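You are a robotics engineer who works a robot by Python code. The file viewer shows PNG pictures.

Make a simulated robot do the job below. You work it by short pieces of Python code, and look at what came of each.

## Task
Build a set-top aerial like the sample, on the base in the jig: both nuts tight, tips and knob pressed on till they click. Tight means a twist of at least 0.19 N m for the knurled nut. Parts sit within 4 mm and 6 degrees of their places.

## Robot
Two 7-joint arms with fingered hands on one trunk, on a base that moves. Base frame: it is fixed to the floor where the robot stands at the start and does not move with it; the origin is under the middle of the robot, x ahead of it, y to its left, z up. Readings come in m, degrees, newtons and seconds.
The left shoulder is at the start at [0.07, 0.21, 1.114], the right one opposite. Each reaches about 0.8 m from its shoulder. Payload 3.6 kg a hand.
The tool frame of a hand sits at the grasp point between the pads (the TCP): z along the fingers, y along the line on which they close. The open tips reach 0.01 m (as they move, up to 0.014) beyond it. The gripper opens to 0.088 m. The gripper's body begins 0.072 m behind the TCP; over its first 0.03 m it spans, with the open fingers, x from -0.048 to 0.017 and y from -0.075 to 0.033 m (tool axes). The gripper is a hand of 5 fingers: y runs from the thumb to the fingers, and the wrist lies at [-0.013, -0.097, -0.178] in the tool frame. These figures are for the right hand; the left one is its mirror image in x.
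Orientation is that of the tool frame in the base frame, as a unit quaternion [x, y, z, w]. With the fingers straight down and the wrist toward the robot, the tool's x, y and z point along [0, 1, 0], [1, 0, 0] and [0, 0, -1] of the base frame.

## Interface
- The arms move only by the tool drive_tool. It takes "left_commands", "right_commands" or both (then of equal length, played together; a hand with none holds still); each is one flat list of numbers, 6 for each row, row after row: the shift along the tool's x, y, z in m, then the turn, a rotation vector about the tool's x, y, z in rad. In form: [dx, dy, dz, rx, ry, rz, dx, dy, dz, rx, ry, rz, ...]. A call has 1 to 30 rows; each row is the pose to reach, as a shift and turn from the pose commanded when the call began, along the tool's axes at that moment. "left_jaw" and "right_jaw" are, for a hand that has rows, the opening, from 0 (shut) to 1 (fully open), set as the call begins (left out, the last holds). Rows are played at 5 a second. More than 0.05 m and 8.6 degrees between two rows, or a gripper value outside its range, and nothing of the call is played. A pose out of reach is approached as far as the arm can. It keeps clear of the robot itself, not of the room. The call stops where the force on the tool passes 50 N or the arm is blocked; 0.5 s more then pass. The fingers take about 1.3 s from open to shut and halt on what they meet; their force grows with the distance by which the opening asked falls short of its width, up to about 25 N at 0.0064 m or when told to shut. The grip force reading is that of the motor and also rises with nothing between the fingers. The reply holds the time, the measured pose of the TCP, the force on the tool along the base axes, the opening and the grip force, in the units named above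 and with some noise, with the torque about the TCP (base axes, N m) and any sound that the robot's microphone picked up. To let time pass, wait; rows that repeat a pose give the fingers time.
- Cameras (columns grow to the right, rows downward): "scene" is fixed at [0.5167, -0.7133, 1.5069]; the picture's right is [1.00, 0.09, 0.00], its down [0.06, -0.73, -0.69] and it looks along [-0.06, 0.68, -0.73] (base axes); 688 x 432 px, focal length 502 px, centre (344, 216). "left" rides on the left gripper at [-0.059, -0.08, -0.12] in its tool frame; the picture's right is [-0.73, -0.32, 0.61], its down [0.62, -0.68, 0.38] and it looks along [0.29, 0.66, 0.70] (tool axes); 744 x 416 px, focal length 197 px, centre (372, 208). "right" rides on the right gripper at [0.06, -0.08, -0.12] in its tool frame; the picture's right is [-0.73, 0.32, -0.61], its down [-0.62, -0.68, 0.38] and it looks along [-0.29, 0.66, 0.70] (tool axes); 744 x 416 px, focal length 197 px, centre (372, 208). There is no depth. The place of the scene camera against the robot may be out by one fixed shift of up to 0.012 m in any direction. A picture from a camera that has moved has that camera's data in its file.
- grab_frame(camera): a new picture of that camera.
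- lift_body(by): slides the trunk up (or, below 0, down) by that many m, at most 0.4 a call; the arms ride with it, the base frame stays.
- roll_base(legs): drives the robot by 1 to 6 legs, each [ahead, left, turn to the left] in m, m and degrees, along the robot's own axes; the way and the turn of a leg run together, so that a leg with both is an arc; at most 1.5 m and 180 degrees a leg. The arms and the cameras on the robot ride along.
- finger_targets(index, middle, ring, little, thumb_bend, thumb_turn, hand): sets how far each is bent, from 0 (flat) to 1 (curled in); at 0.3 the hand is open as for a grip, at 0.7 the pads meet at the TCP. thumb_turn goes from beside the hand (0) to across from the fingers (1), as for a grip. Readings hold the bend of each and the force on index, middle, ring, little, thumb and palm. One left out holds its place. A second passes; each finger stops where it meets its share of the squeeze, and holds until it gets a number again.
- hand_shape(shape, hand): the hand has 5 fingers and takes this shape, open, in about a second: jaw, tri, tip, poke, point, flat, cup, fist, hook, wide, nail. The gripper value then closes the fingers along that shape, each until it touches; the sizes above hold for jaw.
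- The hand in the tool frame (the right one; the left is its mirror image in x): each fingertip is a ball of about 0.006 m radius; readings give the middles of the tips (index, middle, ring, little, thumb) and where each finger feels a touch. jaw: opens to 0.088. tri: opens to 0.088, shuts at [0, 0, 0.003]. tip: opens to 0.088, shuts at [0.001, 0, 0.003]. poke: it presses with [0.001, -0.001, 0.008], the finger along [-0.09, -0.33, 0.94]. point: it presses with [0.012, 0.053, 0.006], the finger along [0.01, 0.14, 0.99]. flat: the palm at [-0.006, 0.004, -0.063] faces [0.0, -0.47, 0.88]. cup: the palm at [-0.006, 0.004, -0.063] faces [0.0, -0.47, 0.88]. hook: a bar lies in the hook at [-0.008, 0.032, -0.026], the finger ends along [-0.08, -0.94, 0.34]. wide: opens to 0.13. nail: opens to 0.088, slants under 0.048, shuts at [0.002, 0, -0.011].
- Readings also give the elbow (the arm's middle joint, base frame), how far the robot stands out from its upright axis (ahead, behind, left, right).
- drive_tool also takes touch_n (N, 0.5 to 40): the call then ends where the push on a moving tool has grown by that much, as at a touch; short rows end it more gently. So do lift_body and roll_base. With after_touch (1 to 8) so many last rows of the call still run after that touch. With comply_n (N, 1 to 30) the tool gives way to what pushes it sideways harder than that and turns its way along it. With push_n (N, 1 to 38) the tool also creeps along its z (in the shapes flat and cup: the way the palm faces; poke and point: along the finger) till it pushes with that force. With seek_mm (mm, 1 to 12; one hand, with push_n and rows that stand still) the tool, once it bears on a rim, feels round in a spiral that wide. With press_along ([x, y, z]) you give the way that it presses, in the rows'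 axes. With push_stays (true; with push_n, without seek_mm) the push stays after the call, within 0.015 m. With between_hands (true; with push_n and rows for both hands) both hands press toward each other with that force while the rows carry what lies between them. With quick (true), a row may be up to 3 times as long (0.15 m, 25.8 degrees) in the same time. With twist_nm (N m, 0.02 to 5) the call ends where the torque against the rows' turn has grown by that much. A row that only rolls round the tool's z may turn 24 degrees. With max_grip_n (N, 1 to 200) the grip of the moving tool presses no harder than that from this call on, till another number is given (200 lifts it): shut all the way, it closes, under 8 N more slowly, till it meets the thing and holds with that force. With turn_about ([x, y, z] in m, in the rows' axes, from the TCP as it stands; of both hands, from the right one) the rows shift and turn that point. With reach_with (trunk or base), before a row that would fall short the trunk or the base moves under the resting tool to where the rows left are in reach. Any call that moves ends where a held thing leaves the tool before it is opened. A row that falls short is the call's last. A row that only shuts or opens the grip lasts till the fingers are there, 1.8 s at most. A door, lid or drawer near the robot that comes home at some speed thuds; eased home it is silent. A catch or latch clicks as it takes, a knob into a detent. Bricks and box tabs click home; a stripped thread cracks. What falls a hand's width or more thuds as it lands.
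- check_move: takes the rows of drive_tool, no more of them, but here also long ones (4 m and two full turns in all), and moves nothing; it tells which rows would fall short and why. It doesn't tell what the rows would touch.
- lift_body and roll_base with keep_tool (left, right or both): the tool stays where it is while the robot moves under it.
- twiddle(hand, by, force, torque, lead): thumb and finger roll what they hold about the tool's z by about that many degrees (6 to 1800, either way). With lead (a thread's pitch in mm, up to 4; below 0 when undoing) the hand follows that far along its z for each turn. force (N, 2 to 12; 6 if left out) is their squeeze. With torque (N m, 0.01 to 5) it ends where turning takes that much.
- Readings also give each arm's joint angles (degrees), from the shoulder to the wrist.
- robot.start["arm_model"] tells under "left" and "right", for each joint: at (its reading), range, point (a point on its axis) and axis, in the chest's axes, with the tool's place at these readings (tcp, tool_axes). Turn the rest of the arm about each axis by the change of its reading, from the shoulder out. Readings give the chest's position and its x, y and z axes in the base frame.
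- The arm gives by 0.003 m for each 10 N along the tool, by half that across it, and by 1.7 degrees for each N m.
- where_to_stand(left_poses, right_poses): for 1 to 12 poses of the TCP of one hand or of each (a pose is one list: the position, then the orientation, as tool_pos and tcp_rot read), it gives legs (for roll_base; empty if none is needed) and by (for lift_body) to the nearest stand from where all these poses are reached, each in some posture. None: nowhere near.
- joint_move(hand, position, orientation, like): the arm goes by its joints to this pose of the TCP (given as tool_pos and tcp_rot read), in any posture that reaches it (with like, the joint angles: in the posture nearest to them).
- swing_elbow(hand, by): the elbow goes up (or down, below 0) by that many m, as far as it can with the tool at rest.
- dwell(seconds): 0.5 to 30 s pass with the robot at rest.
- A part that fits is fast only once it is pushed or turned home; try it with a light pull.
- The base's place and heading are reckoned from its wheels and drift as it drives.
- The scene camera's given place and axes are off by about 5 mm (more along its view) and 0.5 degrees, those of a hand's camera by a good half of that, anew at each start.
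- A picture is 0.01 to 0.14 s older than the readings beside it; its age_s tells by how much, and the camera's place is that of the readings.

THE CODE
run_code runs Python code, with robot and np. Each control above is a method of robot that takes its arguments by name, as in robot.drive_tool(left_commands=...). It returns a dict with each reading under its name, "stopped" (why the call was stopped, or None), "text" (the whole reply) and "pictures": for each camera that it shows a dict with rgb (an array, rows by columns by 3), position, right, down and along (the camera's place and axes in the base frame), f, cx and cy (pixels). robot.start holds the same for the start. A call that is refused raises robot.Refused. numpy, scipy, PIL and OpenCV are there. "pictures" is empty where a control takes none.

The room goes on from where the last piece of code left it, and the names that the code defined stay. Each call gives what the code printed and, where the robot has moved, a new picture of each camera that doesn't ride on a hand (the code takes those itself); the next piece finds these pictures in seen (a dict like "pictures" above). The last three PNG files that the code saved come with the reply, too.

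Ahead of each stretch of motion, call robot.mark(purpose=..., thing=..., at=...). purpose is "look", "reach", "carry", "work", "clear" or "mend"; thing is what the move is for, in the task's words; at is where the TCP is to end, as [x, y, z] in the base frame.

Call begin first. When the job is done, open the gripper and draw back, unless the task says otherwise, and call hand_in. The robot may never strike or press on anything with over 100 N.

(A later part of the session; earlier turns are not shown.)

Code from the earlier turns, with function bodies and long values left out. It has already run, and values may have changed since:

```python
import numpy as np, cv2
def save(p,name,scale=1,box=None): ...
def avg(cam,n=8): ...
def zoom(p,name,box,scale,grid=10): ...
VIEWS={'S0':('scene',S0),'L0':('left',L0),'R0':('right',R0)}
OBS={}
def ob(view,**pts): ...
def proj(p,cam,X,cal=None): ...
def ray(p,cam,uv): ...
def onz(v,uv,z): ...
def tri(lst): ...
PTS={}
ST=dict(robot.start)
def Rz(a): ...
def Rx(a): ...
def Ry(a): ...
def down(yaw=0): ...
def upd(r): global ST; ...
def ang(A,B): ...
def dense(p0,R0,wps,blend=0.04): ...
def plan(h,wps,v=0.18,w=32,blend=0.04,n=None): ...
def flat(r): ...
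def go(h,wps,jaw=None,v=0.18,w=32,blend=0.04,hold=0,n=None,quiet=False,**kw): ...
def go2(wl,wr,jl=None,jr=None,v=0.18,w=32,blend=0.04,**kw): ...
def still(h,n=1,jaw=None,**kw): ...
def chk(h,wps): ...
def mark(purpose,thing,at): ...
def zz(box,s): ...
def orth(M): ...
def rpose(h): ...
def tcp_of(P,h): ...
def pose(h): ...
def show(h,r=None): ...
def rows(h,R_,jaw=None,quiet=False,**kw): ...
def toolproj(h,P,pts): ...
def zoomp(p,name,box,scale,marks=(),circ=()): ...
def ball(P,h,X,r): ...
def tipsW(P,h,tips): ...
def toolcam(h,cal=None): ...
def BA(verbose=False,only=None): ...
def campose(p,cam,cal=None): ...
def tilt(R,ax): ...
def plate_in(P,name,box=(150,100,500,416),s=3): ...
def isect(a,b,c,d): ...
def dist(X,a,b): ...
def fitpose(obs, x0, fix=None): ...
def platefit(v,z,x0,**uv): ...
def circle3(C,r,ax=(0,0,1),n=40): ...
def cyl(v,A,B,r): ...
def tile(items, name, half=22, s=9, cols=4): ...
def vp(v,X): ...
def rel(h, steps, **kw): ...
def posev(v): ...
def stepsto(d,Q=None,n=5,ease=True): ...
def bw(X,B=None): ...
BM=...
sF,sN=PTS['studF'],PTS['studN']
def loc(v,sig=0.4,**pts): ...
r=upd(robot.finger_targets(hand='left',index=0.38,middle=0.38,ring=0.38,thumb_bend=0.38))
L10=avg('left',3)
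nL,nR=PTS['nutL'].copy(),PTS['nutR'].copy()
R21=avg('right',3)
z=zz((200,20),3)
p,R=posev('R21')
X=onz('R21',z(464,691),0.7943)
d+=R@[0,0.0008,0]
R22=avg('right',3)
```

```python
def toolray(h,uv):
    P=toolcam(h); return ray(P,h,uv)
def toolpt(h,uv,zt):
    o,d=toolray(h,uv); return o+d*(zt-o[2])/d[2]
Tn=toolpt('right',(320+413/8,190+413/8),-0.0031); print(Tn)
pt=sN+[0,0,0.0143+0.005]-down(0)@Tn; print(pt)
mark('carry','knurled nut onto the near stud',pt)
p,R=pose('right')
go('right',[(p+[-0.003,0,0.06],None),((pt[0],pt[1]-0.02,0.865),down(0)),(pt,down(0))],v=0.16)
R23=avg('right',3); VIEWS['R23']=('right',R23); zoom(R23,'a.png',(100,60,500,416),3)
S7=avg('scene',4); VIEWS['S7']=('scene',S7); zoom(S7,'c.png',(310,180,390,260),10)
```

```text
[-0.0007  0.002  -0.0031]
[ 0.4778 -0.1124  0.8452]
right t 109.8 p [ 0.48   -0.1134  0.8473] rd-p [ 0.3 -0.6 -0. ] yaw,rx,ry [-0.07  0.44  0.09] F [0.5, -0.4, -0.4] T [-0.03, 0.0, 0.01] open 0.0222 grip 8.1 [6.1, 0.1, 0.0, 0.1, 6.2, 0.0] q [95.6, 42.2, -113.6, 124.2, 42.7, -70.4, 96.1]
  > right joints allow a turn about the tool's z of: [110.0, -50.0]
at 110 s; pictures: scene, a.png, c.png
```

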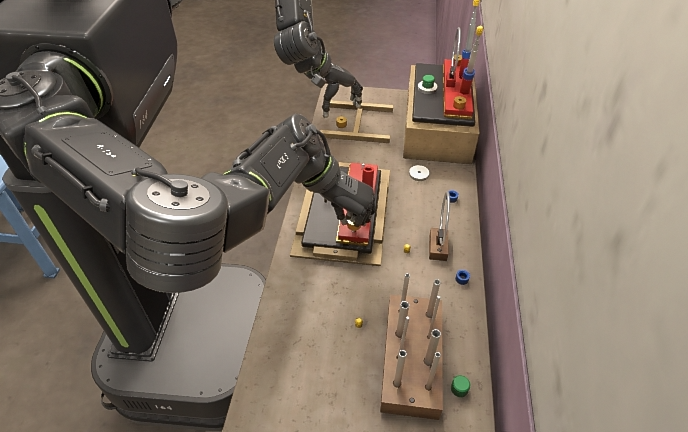

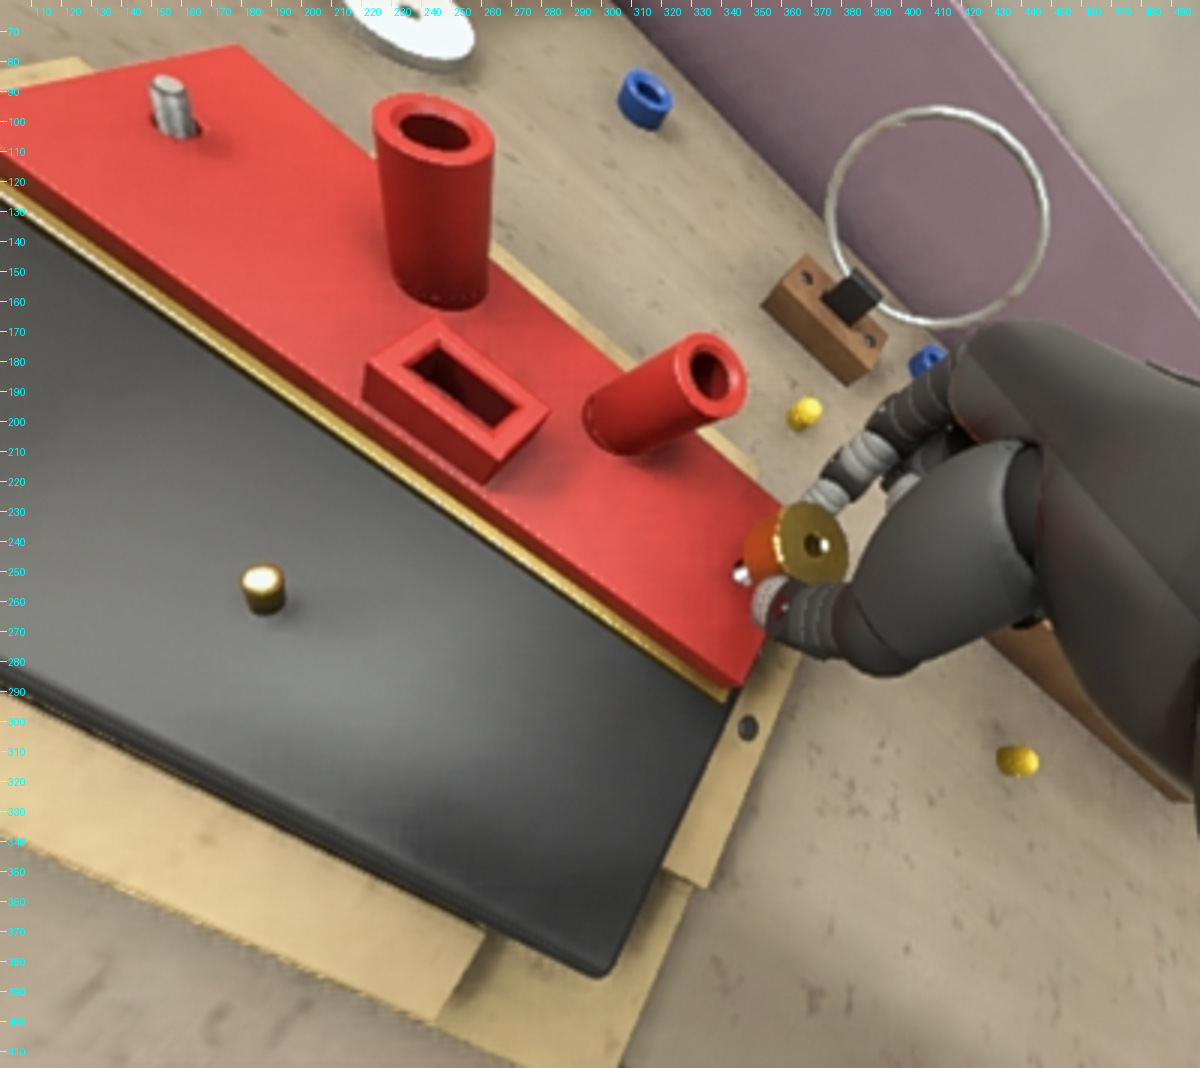

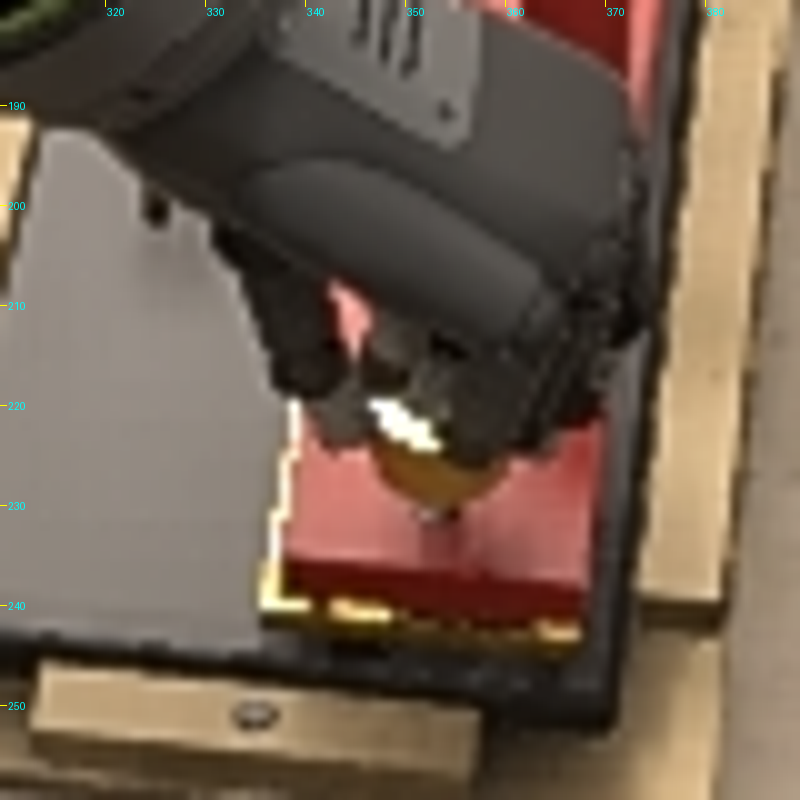

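```python
def gray(P):
    if 'g' not in P: P['g']=cv2.cvtColor(P['rgb'],cv2.COLOR_RGB2GRAY).astype(np.float32)
    return P['g']
LM={}  # name -> (patch radius m)
for k,r_ in dict(scrN=.007,scrF=.007,lscr=.006,lscr2=.006,rs1=.007,rs2=.007,dial=.008).items(): LM[k]=r_
def match(v,k,search=5,verbose=False):
    cam,P=VIEWS[v]; X=PTS[k]; o,R=campose(P,cam); q=(X-o)@R
    if q[2]<0.03: return None
    uv=proj(P,cam,X)
    if not(12<uv[0]<2*P['cx']-12 and 12<uv[1]<2*P['cy']-12): return None
    best=None; d=(X-o)/np.linalg.norm(X-o); refs=[]
    for (rv,kk),ruv in OBS.items():
        if kk!=k or rv==v or VIEWS[rv][0]=='scene': continue
        ro,_=campose(VIEWS[rv][1],VIEWS[rv][0]); rd=X-ro; L=np.linalg.norm(rd)
        refs.append((np.degrees(np.arccos(np.clip(d@rd/L,-1,1)))+60*max(0,L/np.linalg.norm(X-o)-1),rv,ruv))
    for _,rv,ruv in sorted(refs,key=lambda a:a[0])[:3]:
        rc,RP=VIEWS[rv]; S=4; n=int(np.clip(LM[k]*P['f']/q[2],4,14))
        gx,gy=np.meshgrid(np.arange(-n*S,n*S+1)/S,np.arange(-n*S,n*S+1)/S)
        D=np.stack([(uv[0]+gx-P['cx'])/P['f'],(uv[1]+gy-P['cy'])/P['f'],np.ones_like(gx)],-1)@R.T
        W=o+D*((X[2]-o[2])/D[...,2:]); m=proj(RP,rc,W)+(ruv-proj(RP,rc,X))-0.5
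        T=cv2.remap(gray(RP),m[...,0].astype(np.float32),m[...,1].astype(np.float32),cv2.INTER_CUBIC,borderMode=cv2.BORDER_REPLICATE)
        mask=(np.linalg.norm(W-X,axis=-1)<LM[k]).astype(np.float32)
        N=n+search; hx,hy=np.meshgrid(np.arange(-N*S,N*S+1)/S,np.arange(-N*S,N*S+1)/S)
        I=cv2.remap(gray(P),(uv[0]+hx-.5).astype(np.float32),(uv[1]+hy-.5).astype(np.float32),cv2.INTER_CUBIC,borderMode=cv2.BORDER_REPLICATE)
        C=np.nan_to_num(cv2.matchTemplate(I,T,cv2.TM_CCOEFF_NORMED,mask=mask),posinf=0,neginf=0); j,i=np.unravel_index(C.argmax(),C.shape)
        if 0<i<C.shape[1]-1 and 0<j<C.shape[0]-1 and (best is None or C[j,i]>best[0]):
            sp=lambda a,b,c:(a-c)/(2*(a-2*b+c)+1e-12)
            best=(C[j,i],uv+np.array([i+sp(*C[j,i-1:i+2]),j+sp(*C[j-1:j+2,i])])/S-search,rv)
    return best
def aloc(v,thr=0.85,**extra):
    VIEWS[v][1].pop('dv',None); pts={}; sc={}
    for k in LM:
        m=match(v,k)
        if m is not None and m[0]>thr: pts[k]=m[1]; sc[k]=round(float(m[0]),2)
    pts.update(extra); print(sc)
    if pts: loc(v,**pts)
    return pts
z=zz((100,60),3)
pp=aloc('R23',spin=z(262,579),studF=z(168,84))
print(pp,z(748,728),z(869,341),z(807,277))
Xn=posev('R23')[0]+posev('R23')[1]@Tn
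zoomp(R23,'a.png',(338,218,392,268),18,(),cyl('R23',Xn,Xn-[0,0,.0143],0.0125)+cyl('R23',sN,sN-[0,0,.013],0.003))
```

```text
{'scrN': 0.94, 'scrF': 0.98, 'lscr': 0.95, 'lscr2': 0.93, 'dial': 0.99}
loc R23 dv [-0.5  0.7  0.3] [-0.04  0.06  0.01] res [ 0.1  0.2 -0.  -0.   0.2 -0.2 -0.2 -0.   0.4 -0.2 -0.1 -0.3 -0.1  0.5] tcp [ 0.4795 -0.1137  0.8466]
{'scrN': array([349.6906, 302.7397]), 'scrF': array([ 61.5713, 102.1181]), 'lscr': array([389.7318, 173.6592]), 'lscr2': array([369.1004, 152.5449]), 'dial': array([236.5732,  63.8833]), 'spin': (187.33333333333331, 253.0), 'studF': (156.0, 88.0)} (349.33333333333337, 302.66666666666663) (389.6666666666667, 173.66666666666669) (369.0, 152.33333333333331)
at 110 s; pictures: a.png
```

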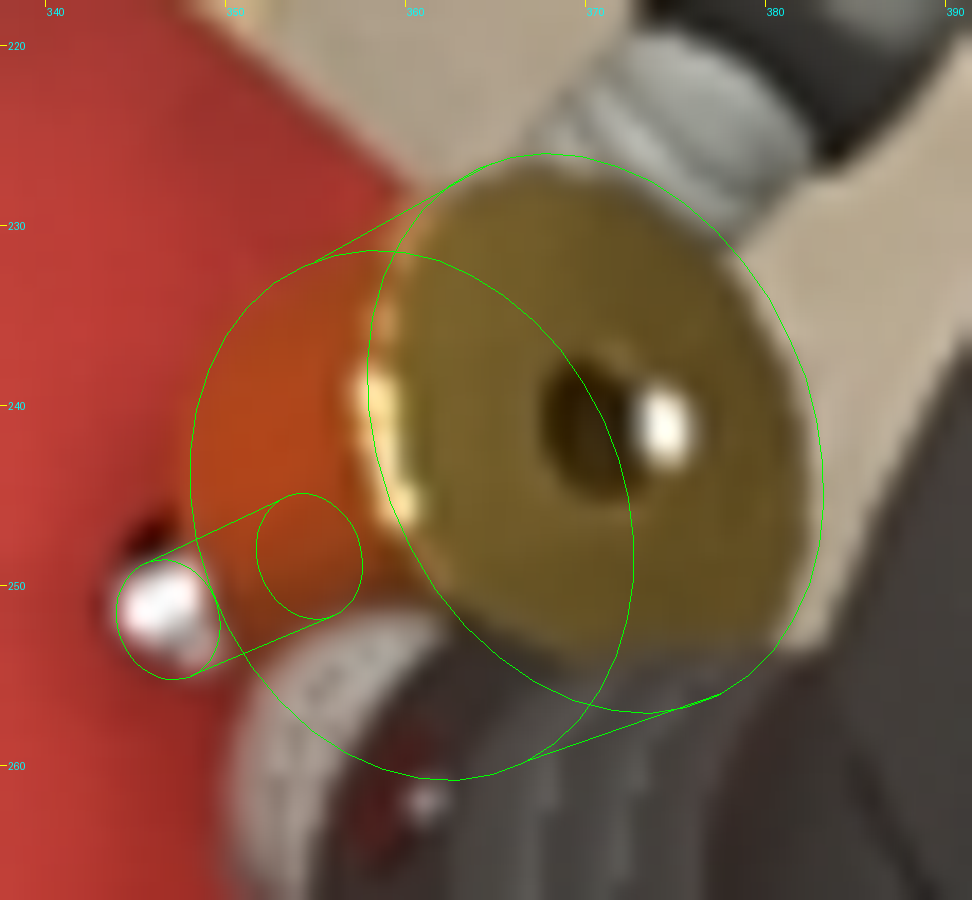

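```python
print(Xn-sN, vp('S7',Xn-[0,0,.012]))
d=sN-Xn; d[2]=0; d[1]-=0.0001
Q=Rx(-0.4)
rel('right',[(d+[0,0,-0.001],Q,Xn),(d+[0,0,-0.003],Q,Xn)]+[(d+[0,0,-k],Q,Xn) for k in (0.0045,0.006,0.0075,0.009,0.0105,0.012,0.0135)],touch_n=3)
R24=avg('right',3); VIEWS['R24']=('right',R24); aloc('R24')
p,R=posev('R24'); Xn=p+R@Tn; print(Xn-sN)
zoomp(R24,'a.png',(330,210,400,280),12,(),cyl('R24',Xn,Xn-[0,0,.0143],0.012)+cyl('R24',sN,sN-[0,0,.013],0.003))
```

```text
[ 0.0018 -0.0014  0.0207] [354.2219 224.2872]
right t 112.0 p [ 0.4777 -0.1138  0.834 ] rd-p [0.6 0.6 1.9] yaw,rx,ry [-0.15 -0.04  0.08] F [1.2, -0.6, 1.3] T [0.0, -0.01, 0.02] open 0.022 grip 7.6 [7.1, 0.0, 0.0, 0.0, 6.1, 0.0] q [93.8, 41.4, -114.1, 123.5, 40.7, -70.6, 96.9]
  > right joints allow a turn about the tool's z of: [110.0, -50.0]
{'scrN': 0.93, 'scrF': 0.98, 'lscr': 0.91, 'lscr2': 0.95, 'dial': 0.98}
loc R24 dv [ 0.  -0.7  0.1] [ 0.06  0.   -0.01] res [ 0.   0.1  0.1  0.   0.1 -0.1 -0.2 -0.  -0.1 -0.1] tcp [ 0.4783 -0.1133  0.8343]
[ 0.0006 -0.001   0.0084]
at 112 s; pictures: scene, a.png
```

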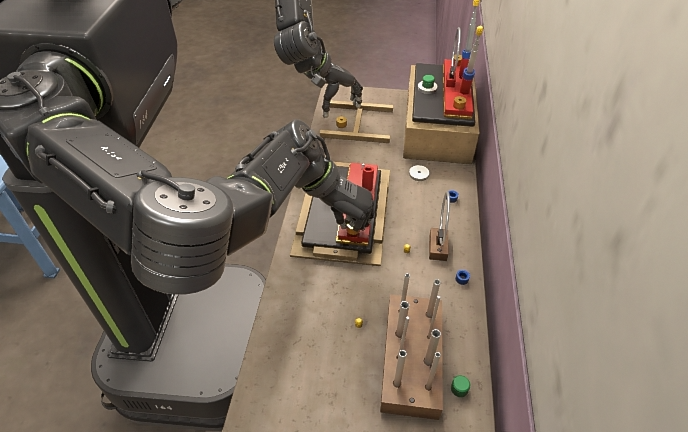

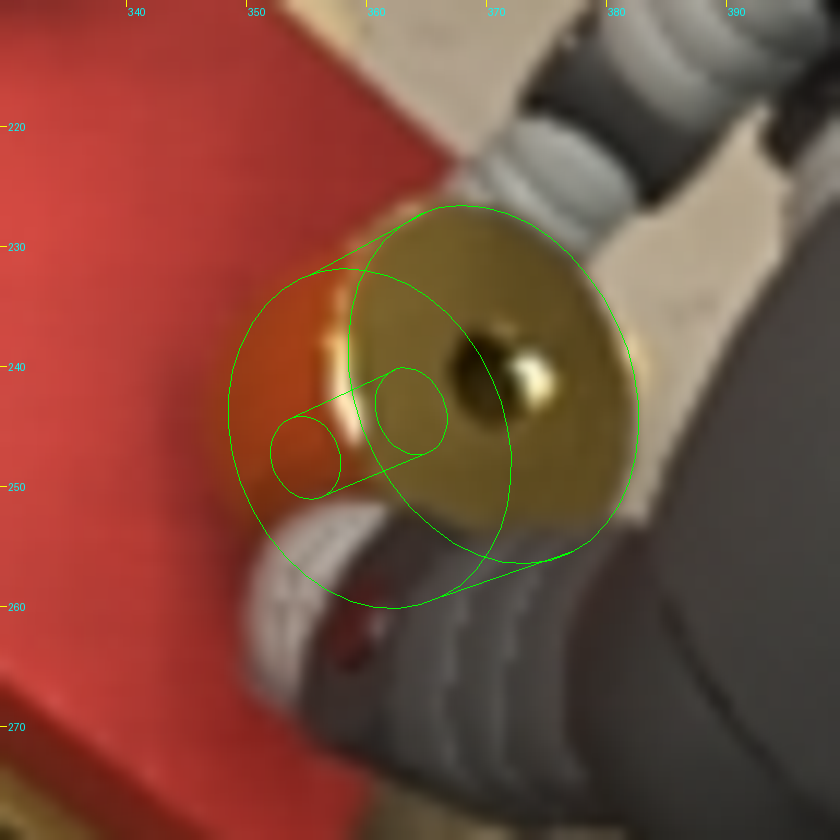

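```python
mark('work','knurled nut on the near stud',(0.478,-0.113,0.828))
still('right',4,push_n=2.5)
r=upd(robot.twiddle(hand='right',by=360,force=6,torque=0.12,lead=1.0)); show('right',r); print(ST['right_fingertips'])
R25=avg('right',3); VIEWS['R25']=('right',R25); aloc('R25')
def nutshow(v,s,zs,name='a.png',box=(330,210,400,280)):
    cur=[]
    for zt in zs: cur+=cyl(v,[s[0],s[1],zt],[s[0],s[1],zt-.014],0.012)
    zoomp(VIEWS[v][1],name,box,12,[vp(v,[s[0],s[1],zt]) for zt in np.arange(0.830,0.842,0.002)],cur)
nutshow('R25',sN,[0.8305])
```

```text
right t 112.9 p [ 0.4777 -0.1138  0.8339] rd-p [0.5 0.7 1.8] yaw,rx,ry [-0.13 -0.04  0.09] F [1.5, 0.0, 1.8] T [-0.01, -0.01, -0.01] open 0.022 grip 7.5 [7.3, 0.0, 0.0, 0.0, 6.2, 0.0] q [93.8, 41.4, -114.1, 123.5, 40.6, -70.7, 96.9]
  > right joints allow a turn about the tool's z of: [110.0, -50.0]
right t 133.4 p [ 0.4777 -0.1127  0.8329] rd-p [0.  0.3 2.1] yaw,rx,ry [-0.06 -0.02  0.13] F [0.2, 0.2, -0.3] T [0.02, 0.01, 0.02] open 0.0272 grip 0.0 [0.1, 0.1, 0.0, 0.0, 0.0, 0.0] q [93.6, 41.3, -114.2, 123.3, 40.4, -70.5, 97.0]
  > fingers rolled: 363.0
  > strokes: 10
[[0.0073, 0.0186, 0.0034], [-0.007, -0.0027, -0.0426], [-0.0207, -0.0059, -0.0488], [-0.0312, -0.0057, -0.0536], [-0.006, -0.0183, 0.0023]]
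{'scrN': 0.93, 'scrF': 0.98, 'lscr': 0.94, 'lscr2': 0.95, 'dial': 0.98}
loc R25 dv [0.4 0.1 1. ] [0.01 0.05 0.02] res [-0.1  0.1  0.   0.1 -0.1 -0.3  0.   0.   0.2 -0.1] tcp [ 0.4784 -0.1134  0.8325]
at 133 s; pictures: scene, a.png
```

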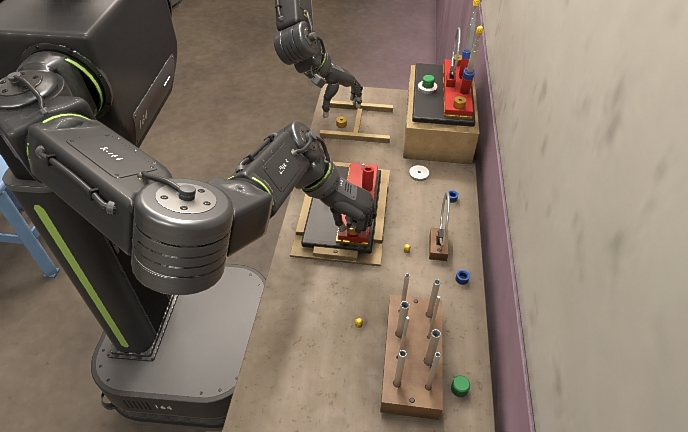

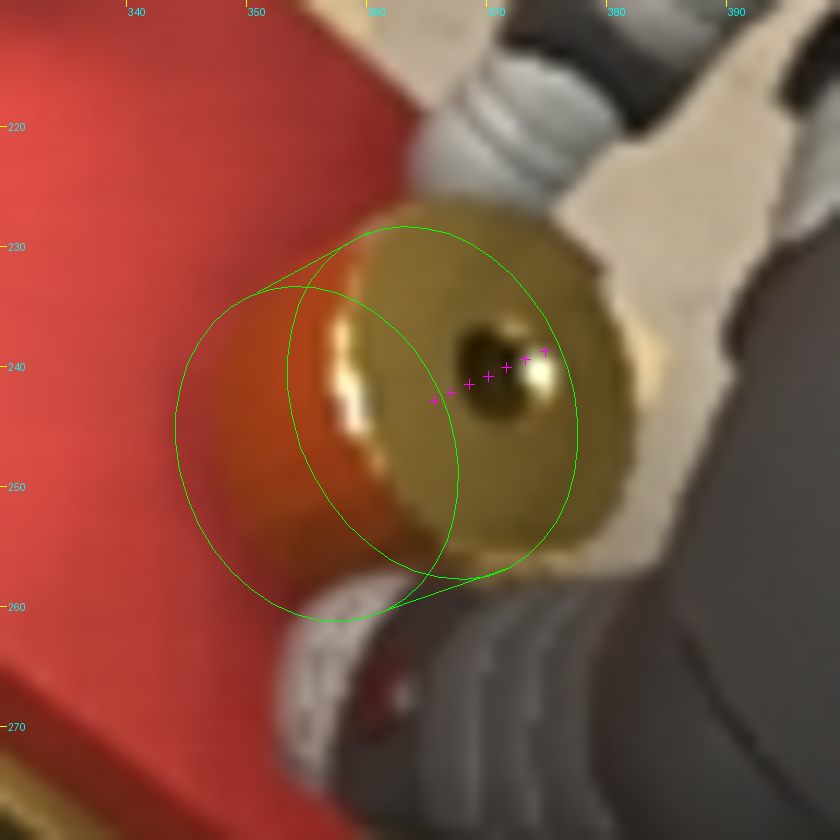

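```python
def nutz(v,s):
    pass
r=upd(robot.twiddle(hand='right',by=1080,force=6,torque=0.12,lead=1.0)); show('right',r); print(ST['right_fingertips'])
R26=avg('right',3); VIEWS['R26']=('right',R26); aloc('R26'); nutshow('R26',sN,[0.8305])
```

```text
right t 197.1 p [ 0.4744 -0.1194  0.8312] rd-p [-0.4  0.8  0.5] yaw,rx,ry [-64.06  -0.41   0.18] F [0.2, 1.0, 0.5] T [-0.01, -0.03, 0.02] open 0.0244 grip 0.1 [0.0, 0.0, 0.1, 0.0, 1.2, 0.0] q [110.7, 11.8, -133.7, 107.2, 82.4, -81.1, 155.5]
  > fingers rolled: 1080.0
  > strokes: 27
[[0.0003, 0.0172, 0.0022], [-0.0068, -0.0032, -0.0406], [-0.0213, -0.0057, -0.0461], [-0.0316, -0.0073, -0.0512], [-0.0001, -0.0192, 0.0026]]
{'lscr': 0.93, 'lscr2': 0.9, 'rs1': 0.93}
loc R26 dv [-1.  -1.   0.3] [ 0.04 -0.04 -0.02] res [-0.1 -0.1  0.2  0.  -0.3 -0.1] tcp [ 0.476  -0.1193  0.8307]
at 197 s; pictures: scene, a.png
```

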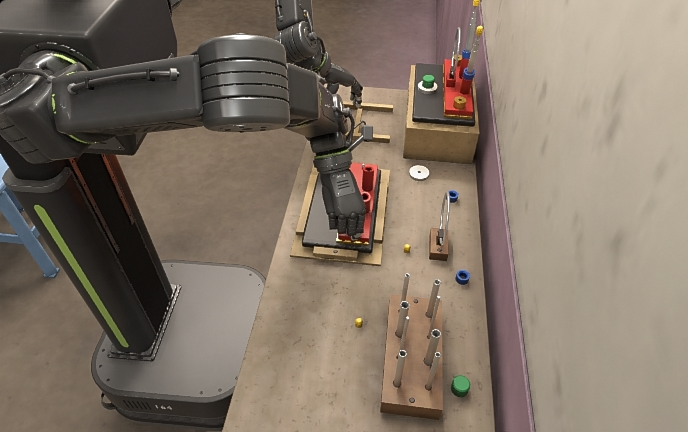

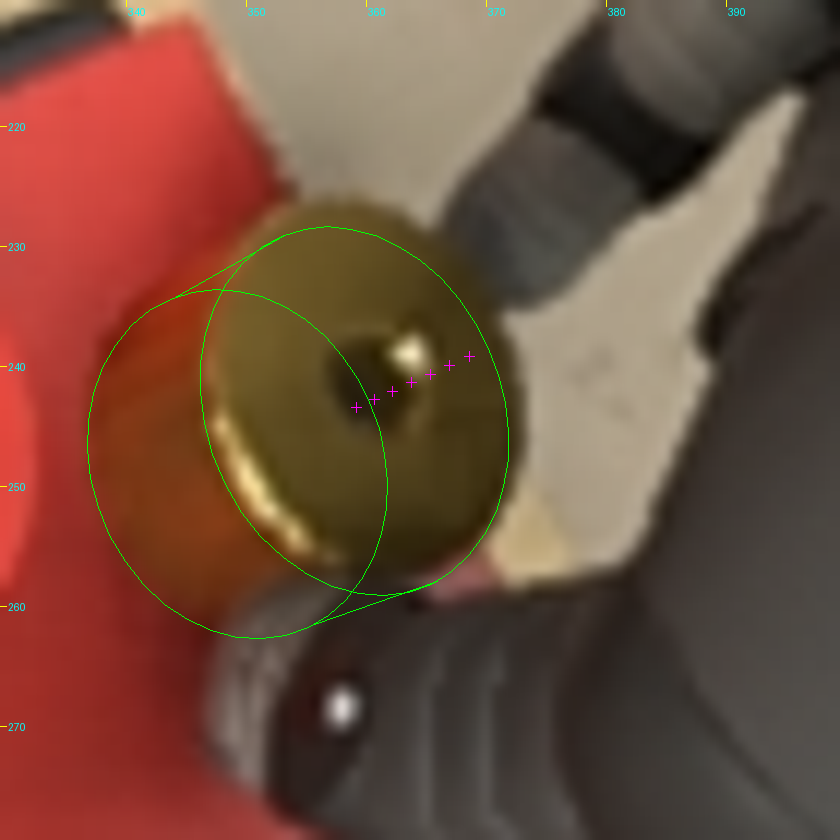

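```python
print(r['text'])
save(R26,'a.png',2); S8=avg('scene',3); VIEWS['S8']=('scene',S8); zoom(S8,'b.png',(290,110,410,270),6)
```

```text
time_s: 197.1
left_tool_pos: [0.4247, 0.2541, 0.8286]
left_tcp_rot: [0.462, 0.887, -0.002, 0.001]
left_wrist_force: [-1.0, -0.9, 0.8]
left_mean force: [-0.13, -0.03, 0.0]
left_wrist_torque: [-0.02, -0.02, 0.01]
left_opening: 0.0683
left_finger_force: 0.0
left_shape: fingers
left_bend: [0.38, 0.38, 0.38, 0.08, 0.39, 0.97]
left_finger forces: [0.1, 0.0, 0.0, 0.0, 0.1, 0.1]
left_fingertips: [[-0.0041, 0.0408, 0.0033], [0.0089, 0.0413, 0.0041], [0.0235, 0.0422, 0.0005], [0.0424, 0.06, -0.0255], [-0.0019, -0.042, 0.0014]]
left_joint angles: [110.5, 53.7, -138.1, 134.4, 42.0, -78.8, 127.2]
left_elbow: [0.2581, 0.4456, 1.1609]
right_tool_pos: [0.474, -0.1186, 0.8317]
right_tcp_rot: [0.974, 0.225, -0.001, 0.003]
right_wrist_force: [0.2, 1.0, 0.5]
right_mean force: [-2.14, -4.74, 0.4]
right_wrist_torque: [-0.01, -0.03, 0.02]
right_opening: 0.0244
right_finger_force: 0.1
right_shape: tip
right_bend: [0.6, 0.93, 0.95, 0.96, 0.58, 1.0]
right_finger forces: [0.0, 0.0, 0.1, 0.0, 1.2, 0.0]
right_fingertips: [[0.0003, 0.0172, 0.0022], [-0.0068, -0.0032, -0.0406], [-0.0213, -0.0057, -0.0461], [-0.0316, -0.0073, -0.0512], [-0.0001, -0.0192, 0.0026]]
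right_touch: [-, -, -, -, [0.0029, -0.0153, 0.0032]]
right_joint angles: [110.7, 11.8, -133.7, 107.2, 82.4, -81.1, 155.5]
right_elbow: [0.3627, -0.2518, 1.2005]
trunk travel left (down, up): [-0.649, 0.291]
robot x, y, heading: [-0.0023, 0.0001, 0.1]
stands out: [0.506, 0.267, 0.521, 0.317]
chest position: [0.0037, 0.0015, 1.1128]
chest axes: [[1.0, 0.0002, -0.0027], [-0.0002, 1.0, -0.0011], [0.0027, 0.0011, 1.0]]
fingers rolled: 1080.0
strokes: 27
at 197 s; pictures: a.png, b.png
```

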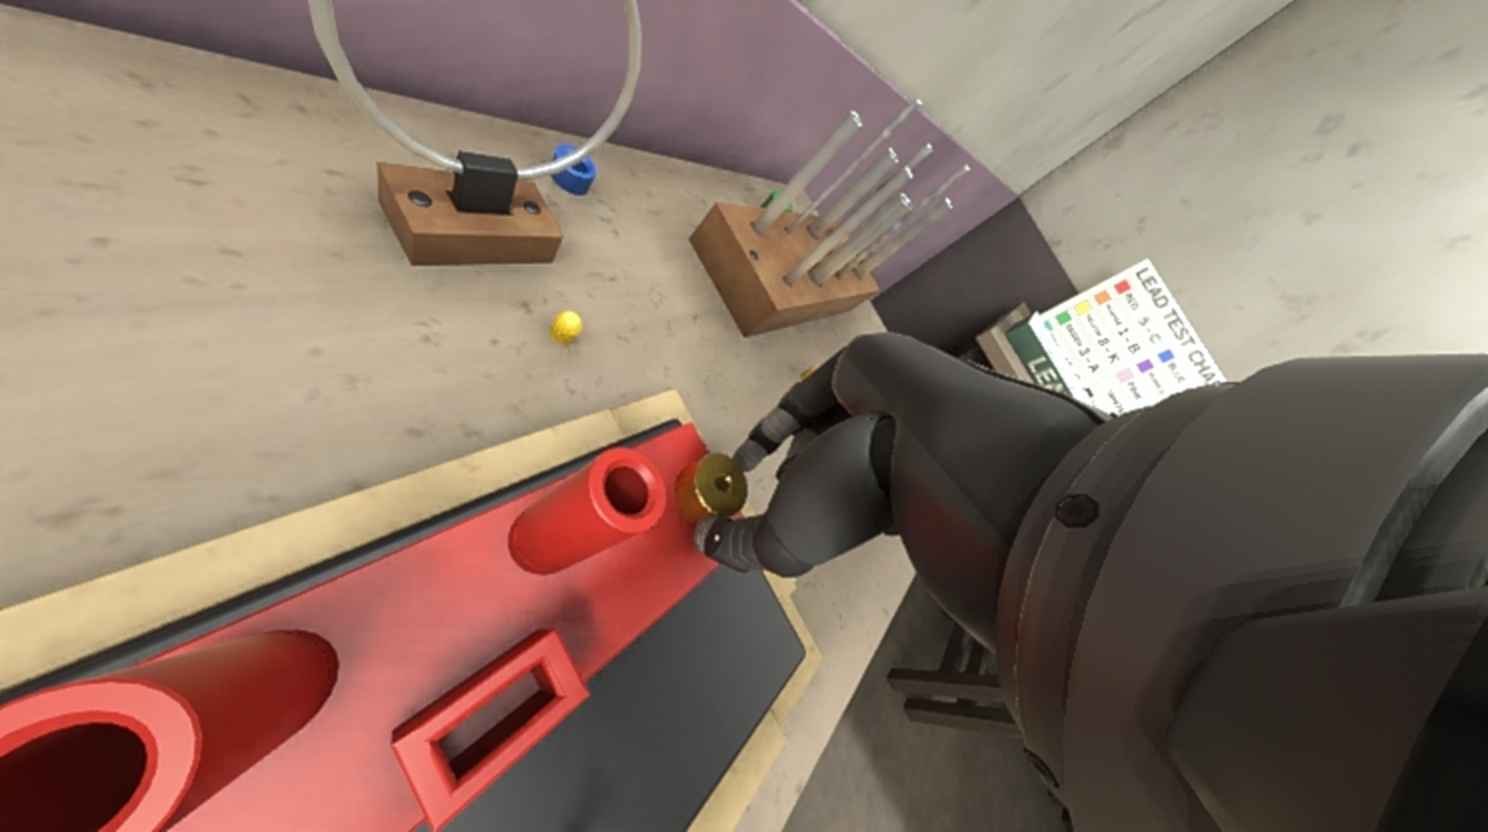

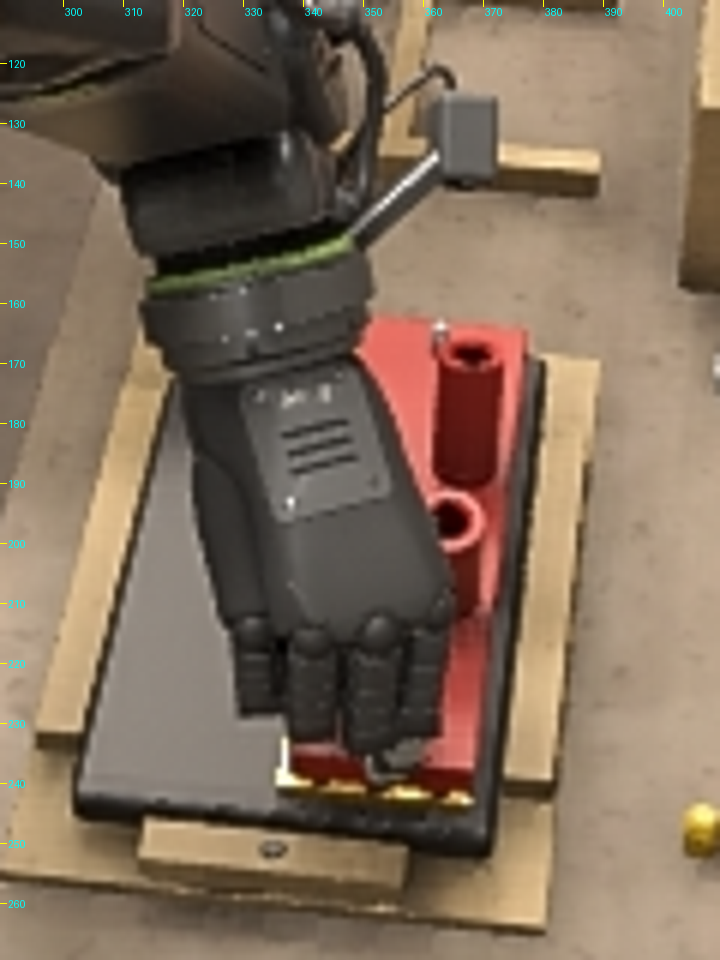

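```python
p,R=posev('R26')
Rt=down(5); pt=np.array([sN[0],sN[1],0.8285])-Rt@[0,0.001,0]
mark('work','knurled nut on the near stud',pt)
p1,R1_=pose('right'); off=p1-p
go('right',[(np.array([sN[0],sN[1],0.831])+off,down(-58)),(pt+off,Rt)],jaw=0.038/0.088,w=35)
R27=avg('right',3); VIEWS['R27']=('right',R27); aloc('R27'); nutshow('R27',sN,[0.8305])
```

```text
right t 200.3 p [ 0.4765 -0.115   0.8302] rd-p [ 2.   0.7 -0.3] yaw,rx,ry [4.77 0.03 0.16] F [-0.1, -0.5, -0.9] T [-0.01, -0.01, 0.02] open 0.0388 grip 0.0 [0.0, 0.0, 0.0, 0.0, 0.0, 0.1] q [105.8, 37.0, -129.6, 123.5, 40.2, -58.7, 102.8]
  > right joints allow a turn about the tool's z of: [120.0, -40.0]
{'scrN': 0.93, 'scrF': 0.94, 'lscr': 0.94, 'lscr2': 0.95, 'dial': 0.97}
loc R27 dv [-0.7 -0.1  0.9] [ 0.12  0.05 -0.06] res [-0.2 -0.   0.   0.4  0.1 -0.2 -0.  -0.2  0.  -0.4] tcp [ 0.4772 -0.1145  0.8294]
at 200 s; pictures: scene, a.png
```

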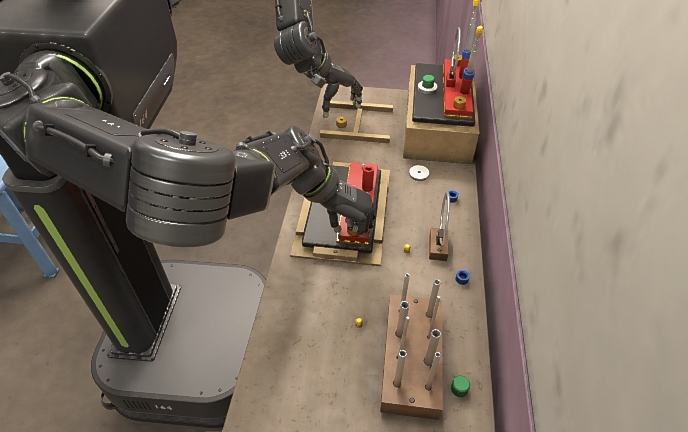

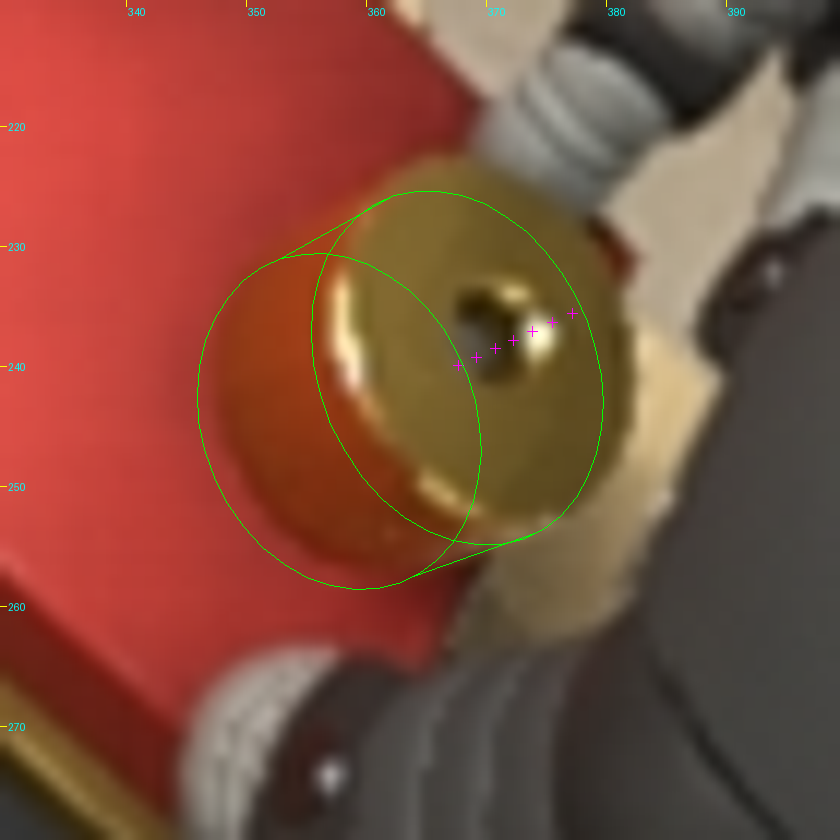

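```python
p,R=posev('R27'); X=onz('R27',(371,237.7),0.834); print(X,R.T@(X-p))
zoomp(R27,'b.png',(110,60,330,290),5,[vp('R27',PTS[k]) for k in ('spin','studF')])
t=R.T@(X-p)
rows('right',[[t[0]-0.0002,t[1]-0.0012,0,0,0,0]],jaw=0.03/0.088,quiet=True)
r=upd(robot.twiddle(hand='right',by=900,force=7,lead=1.0)); show('right',r); print(ST['right_fingertips'])
R28=avg('right',3); VIEWS['R28']=('right',R28); aloc('R28'); nutshow('R28',sN,[0.8305])
```

```text
[ 0.4806 -0.1123  0.834 ] [ 0.0019  0.0035 -0.0046]
right t 233.3 p [ 0.4663 -0.1232  0.8288] rd-p [-0.8  0.1  2. ] yaw,rx,ry [-104.64    0.82   -0.1 ] F [-0.2, -0.1, 0.5] T [0.0, 0.03, 0.0] open 0.0 grip 3.9 [0.1, 0.1, 0.1, 0.0, 0.1, 0.0] q [112.9, 3.9, -140.7, 92.8, 114.1, -80.3, 172.7]
STOPPED the grip shut on nothing
  > fingers rolled: 181.0
  > strokes: 5
  > stopped: the grip shut on nothing
[[0.0032, 0.0006, 0.0029], [-0.007, -0.0022, -0.0469], [-0.0209, -0.0039, -0.053], [-0.0307, -0.0052, -0.0585], [-0.005, -0.0002, 0.0006]]
{'rs1': 0.93}
loc R28 dv [-0.8 -1.3 -1.3] [ 0.07 -0.04  0.  ] res [-0.1 -0.2] tcp [ 0.4682 -0.1236  0.8297]
at 233 s; pictures: scene, b.png, a.png
```

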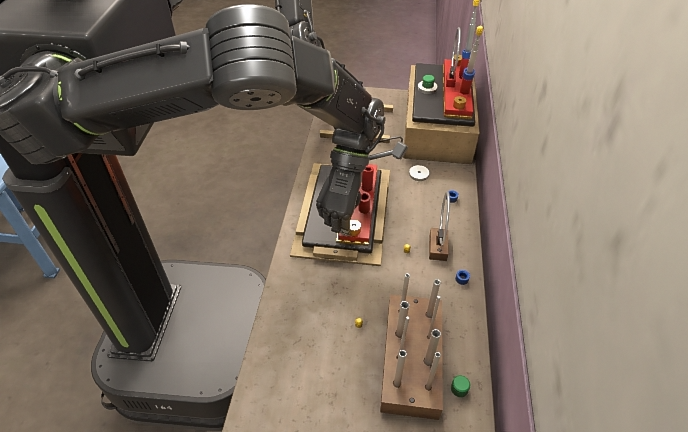

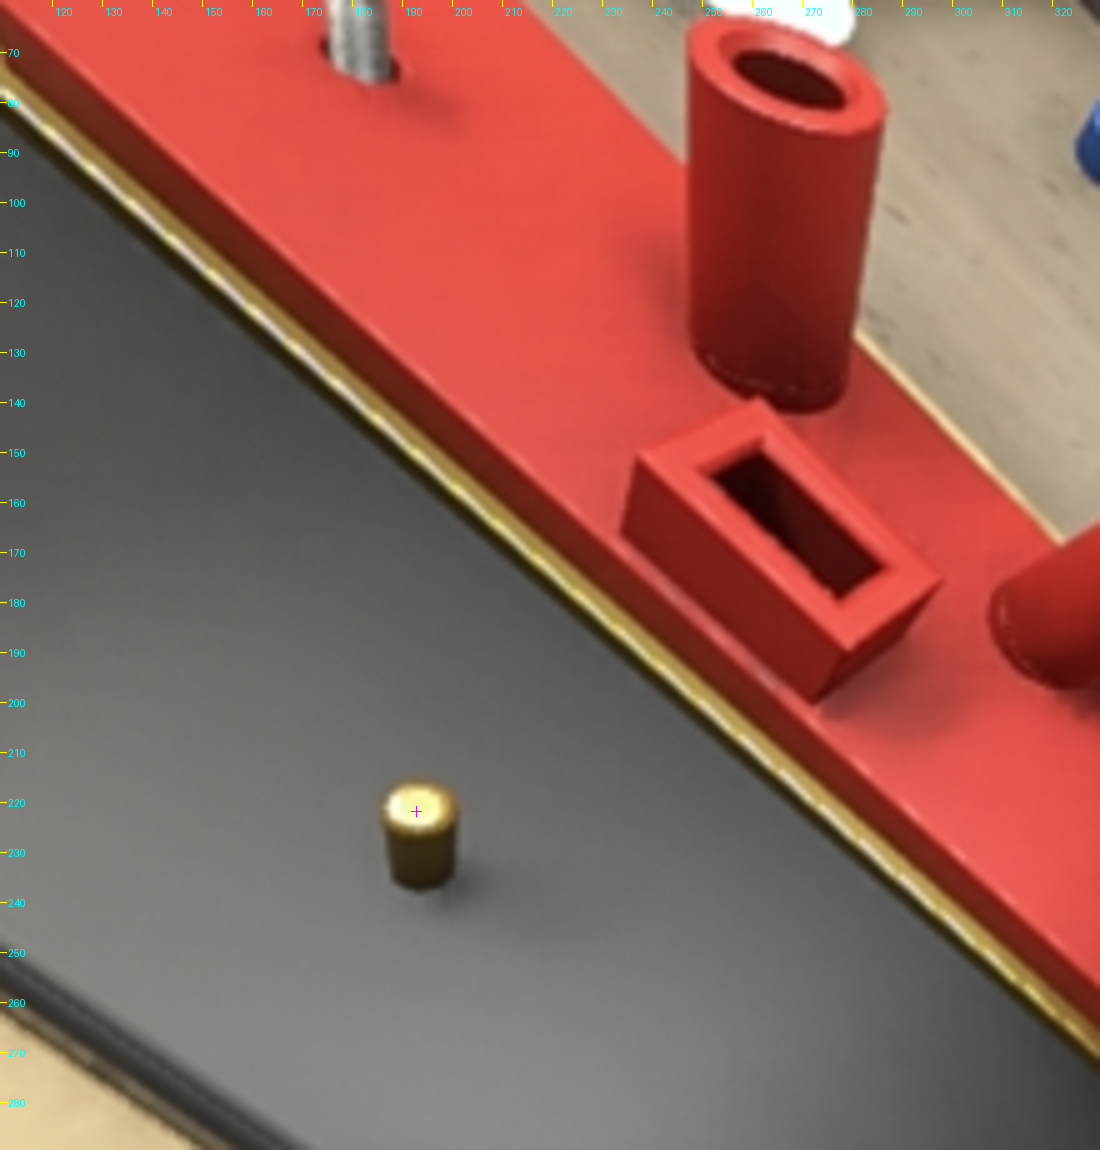

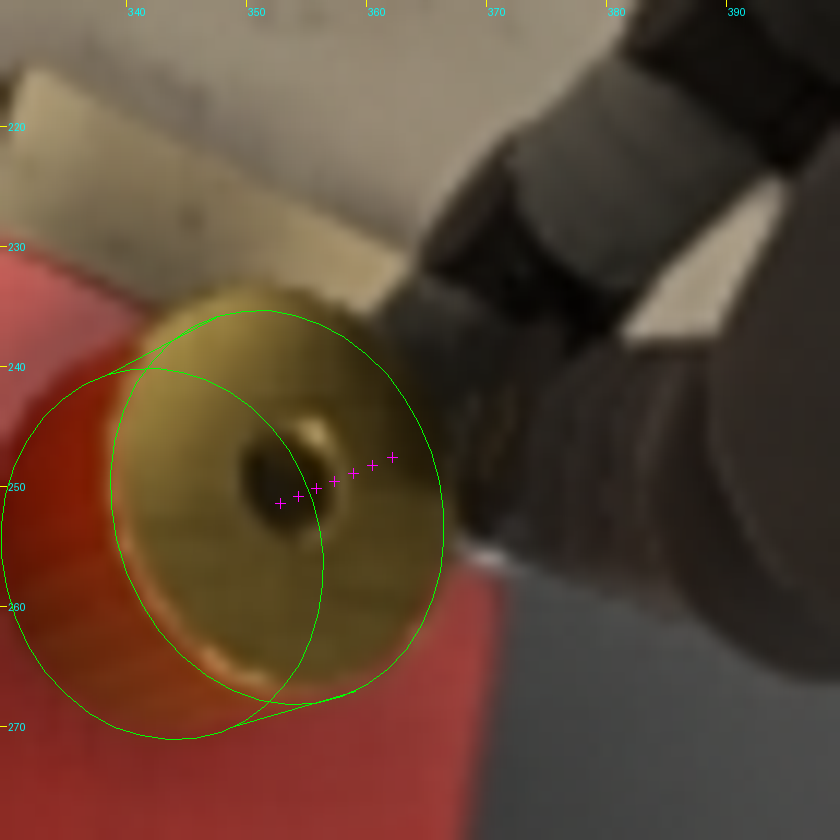

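```python
S9=avg('scene',6); VIEWS['S9']=('scene',S9)
zoomp(S9,'a.png',(330,205,380,255),18,[vp('S9',[sN[0],sN[1],zt]) for zt in np.arange(0.830,0.842,0.002)],cyl('S9',[sN[0],sN[1],0.831],[sN[0],sN[1],0.8167],0.012))
save(R28,'b.png',2)
zoom(R28,'c.png',(300,215,380,295),12)
```

```text
at 233 s; pictures: a.png, b.png, c.png
```

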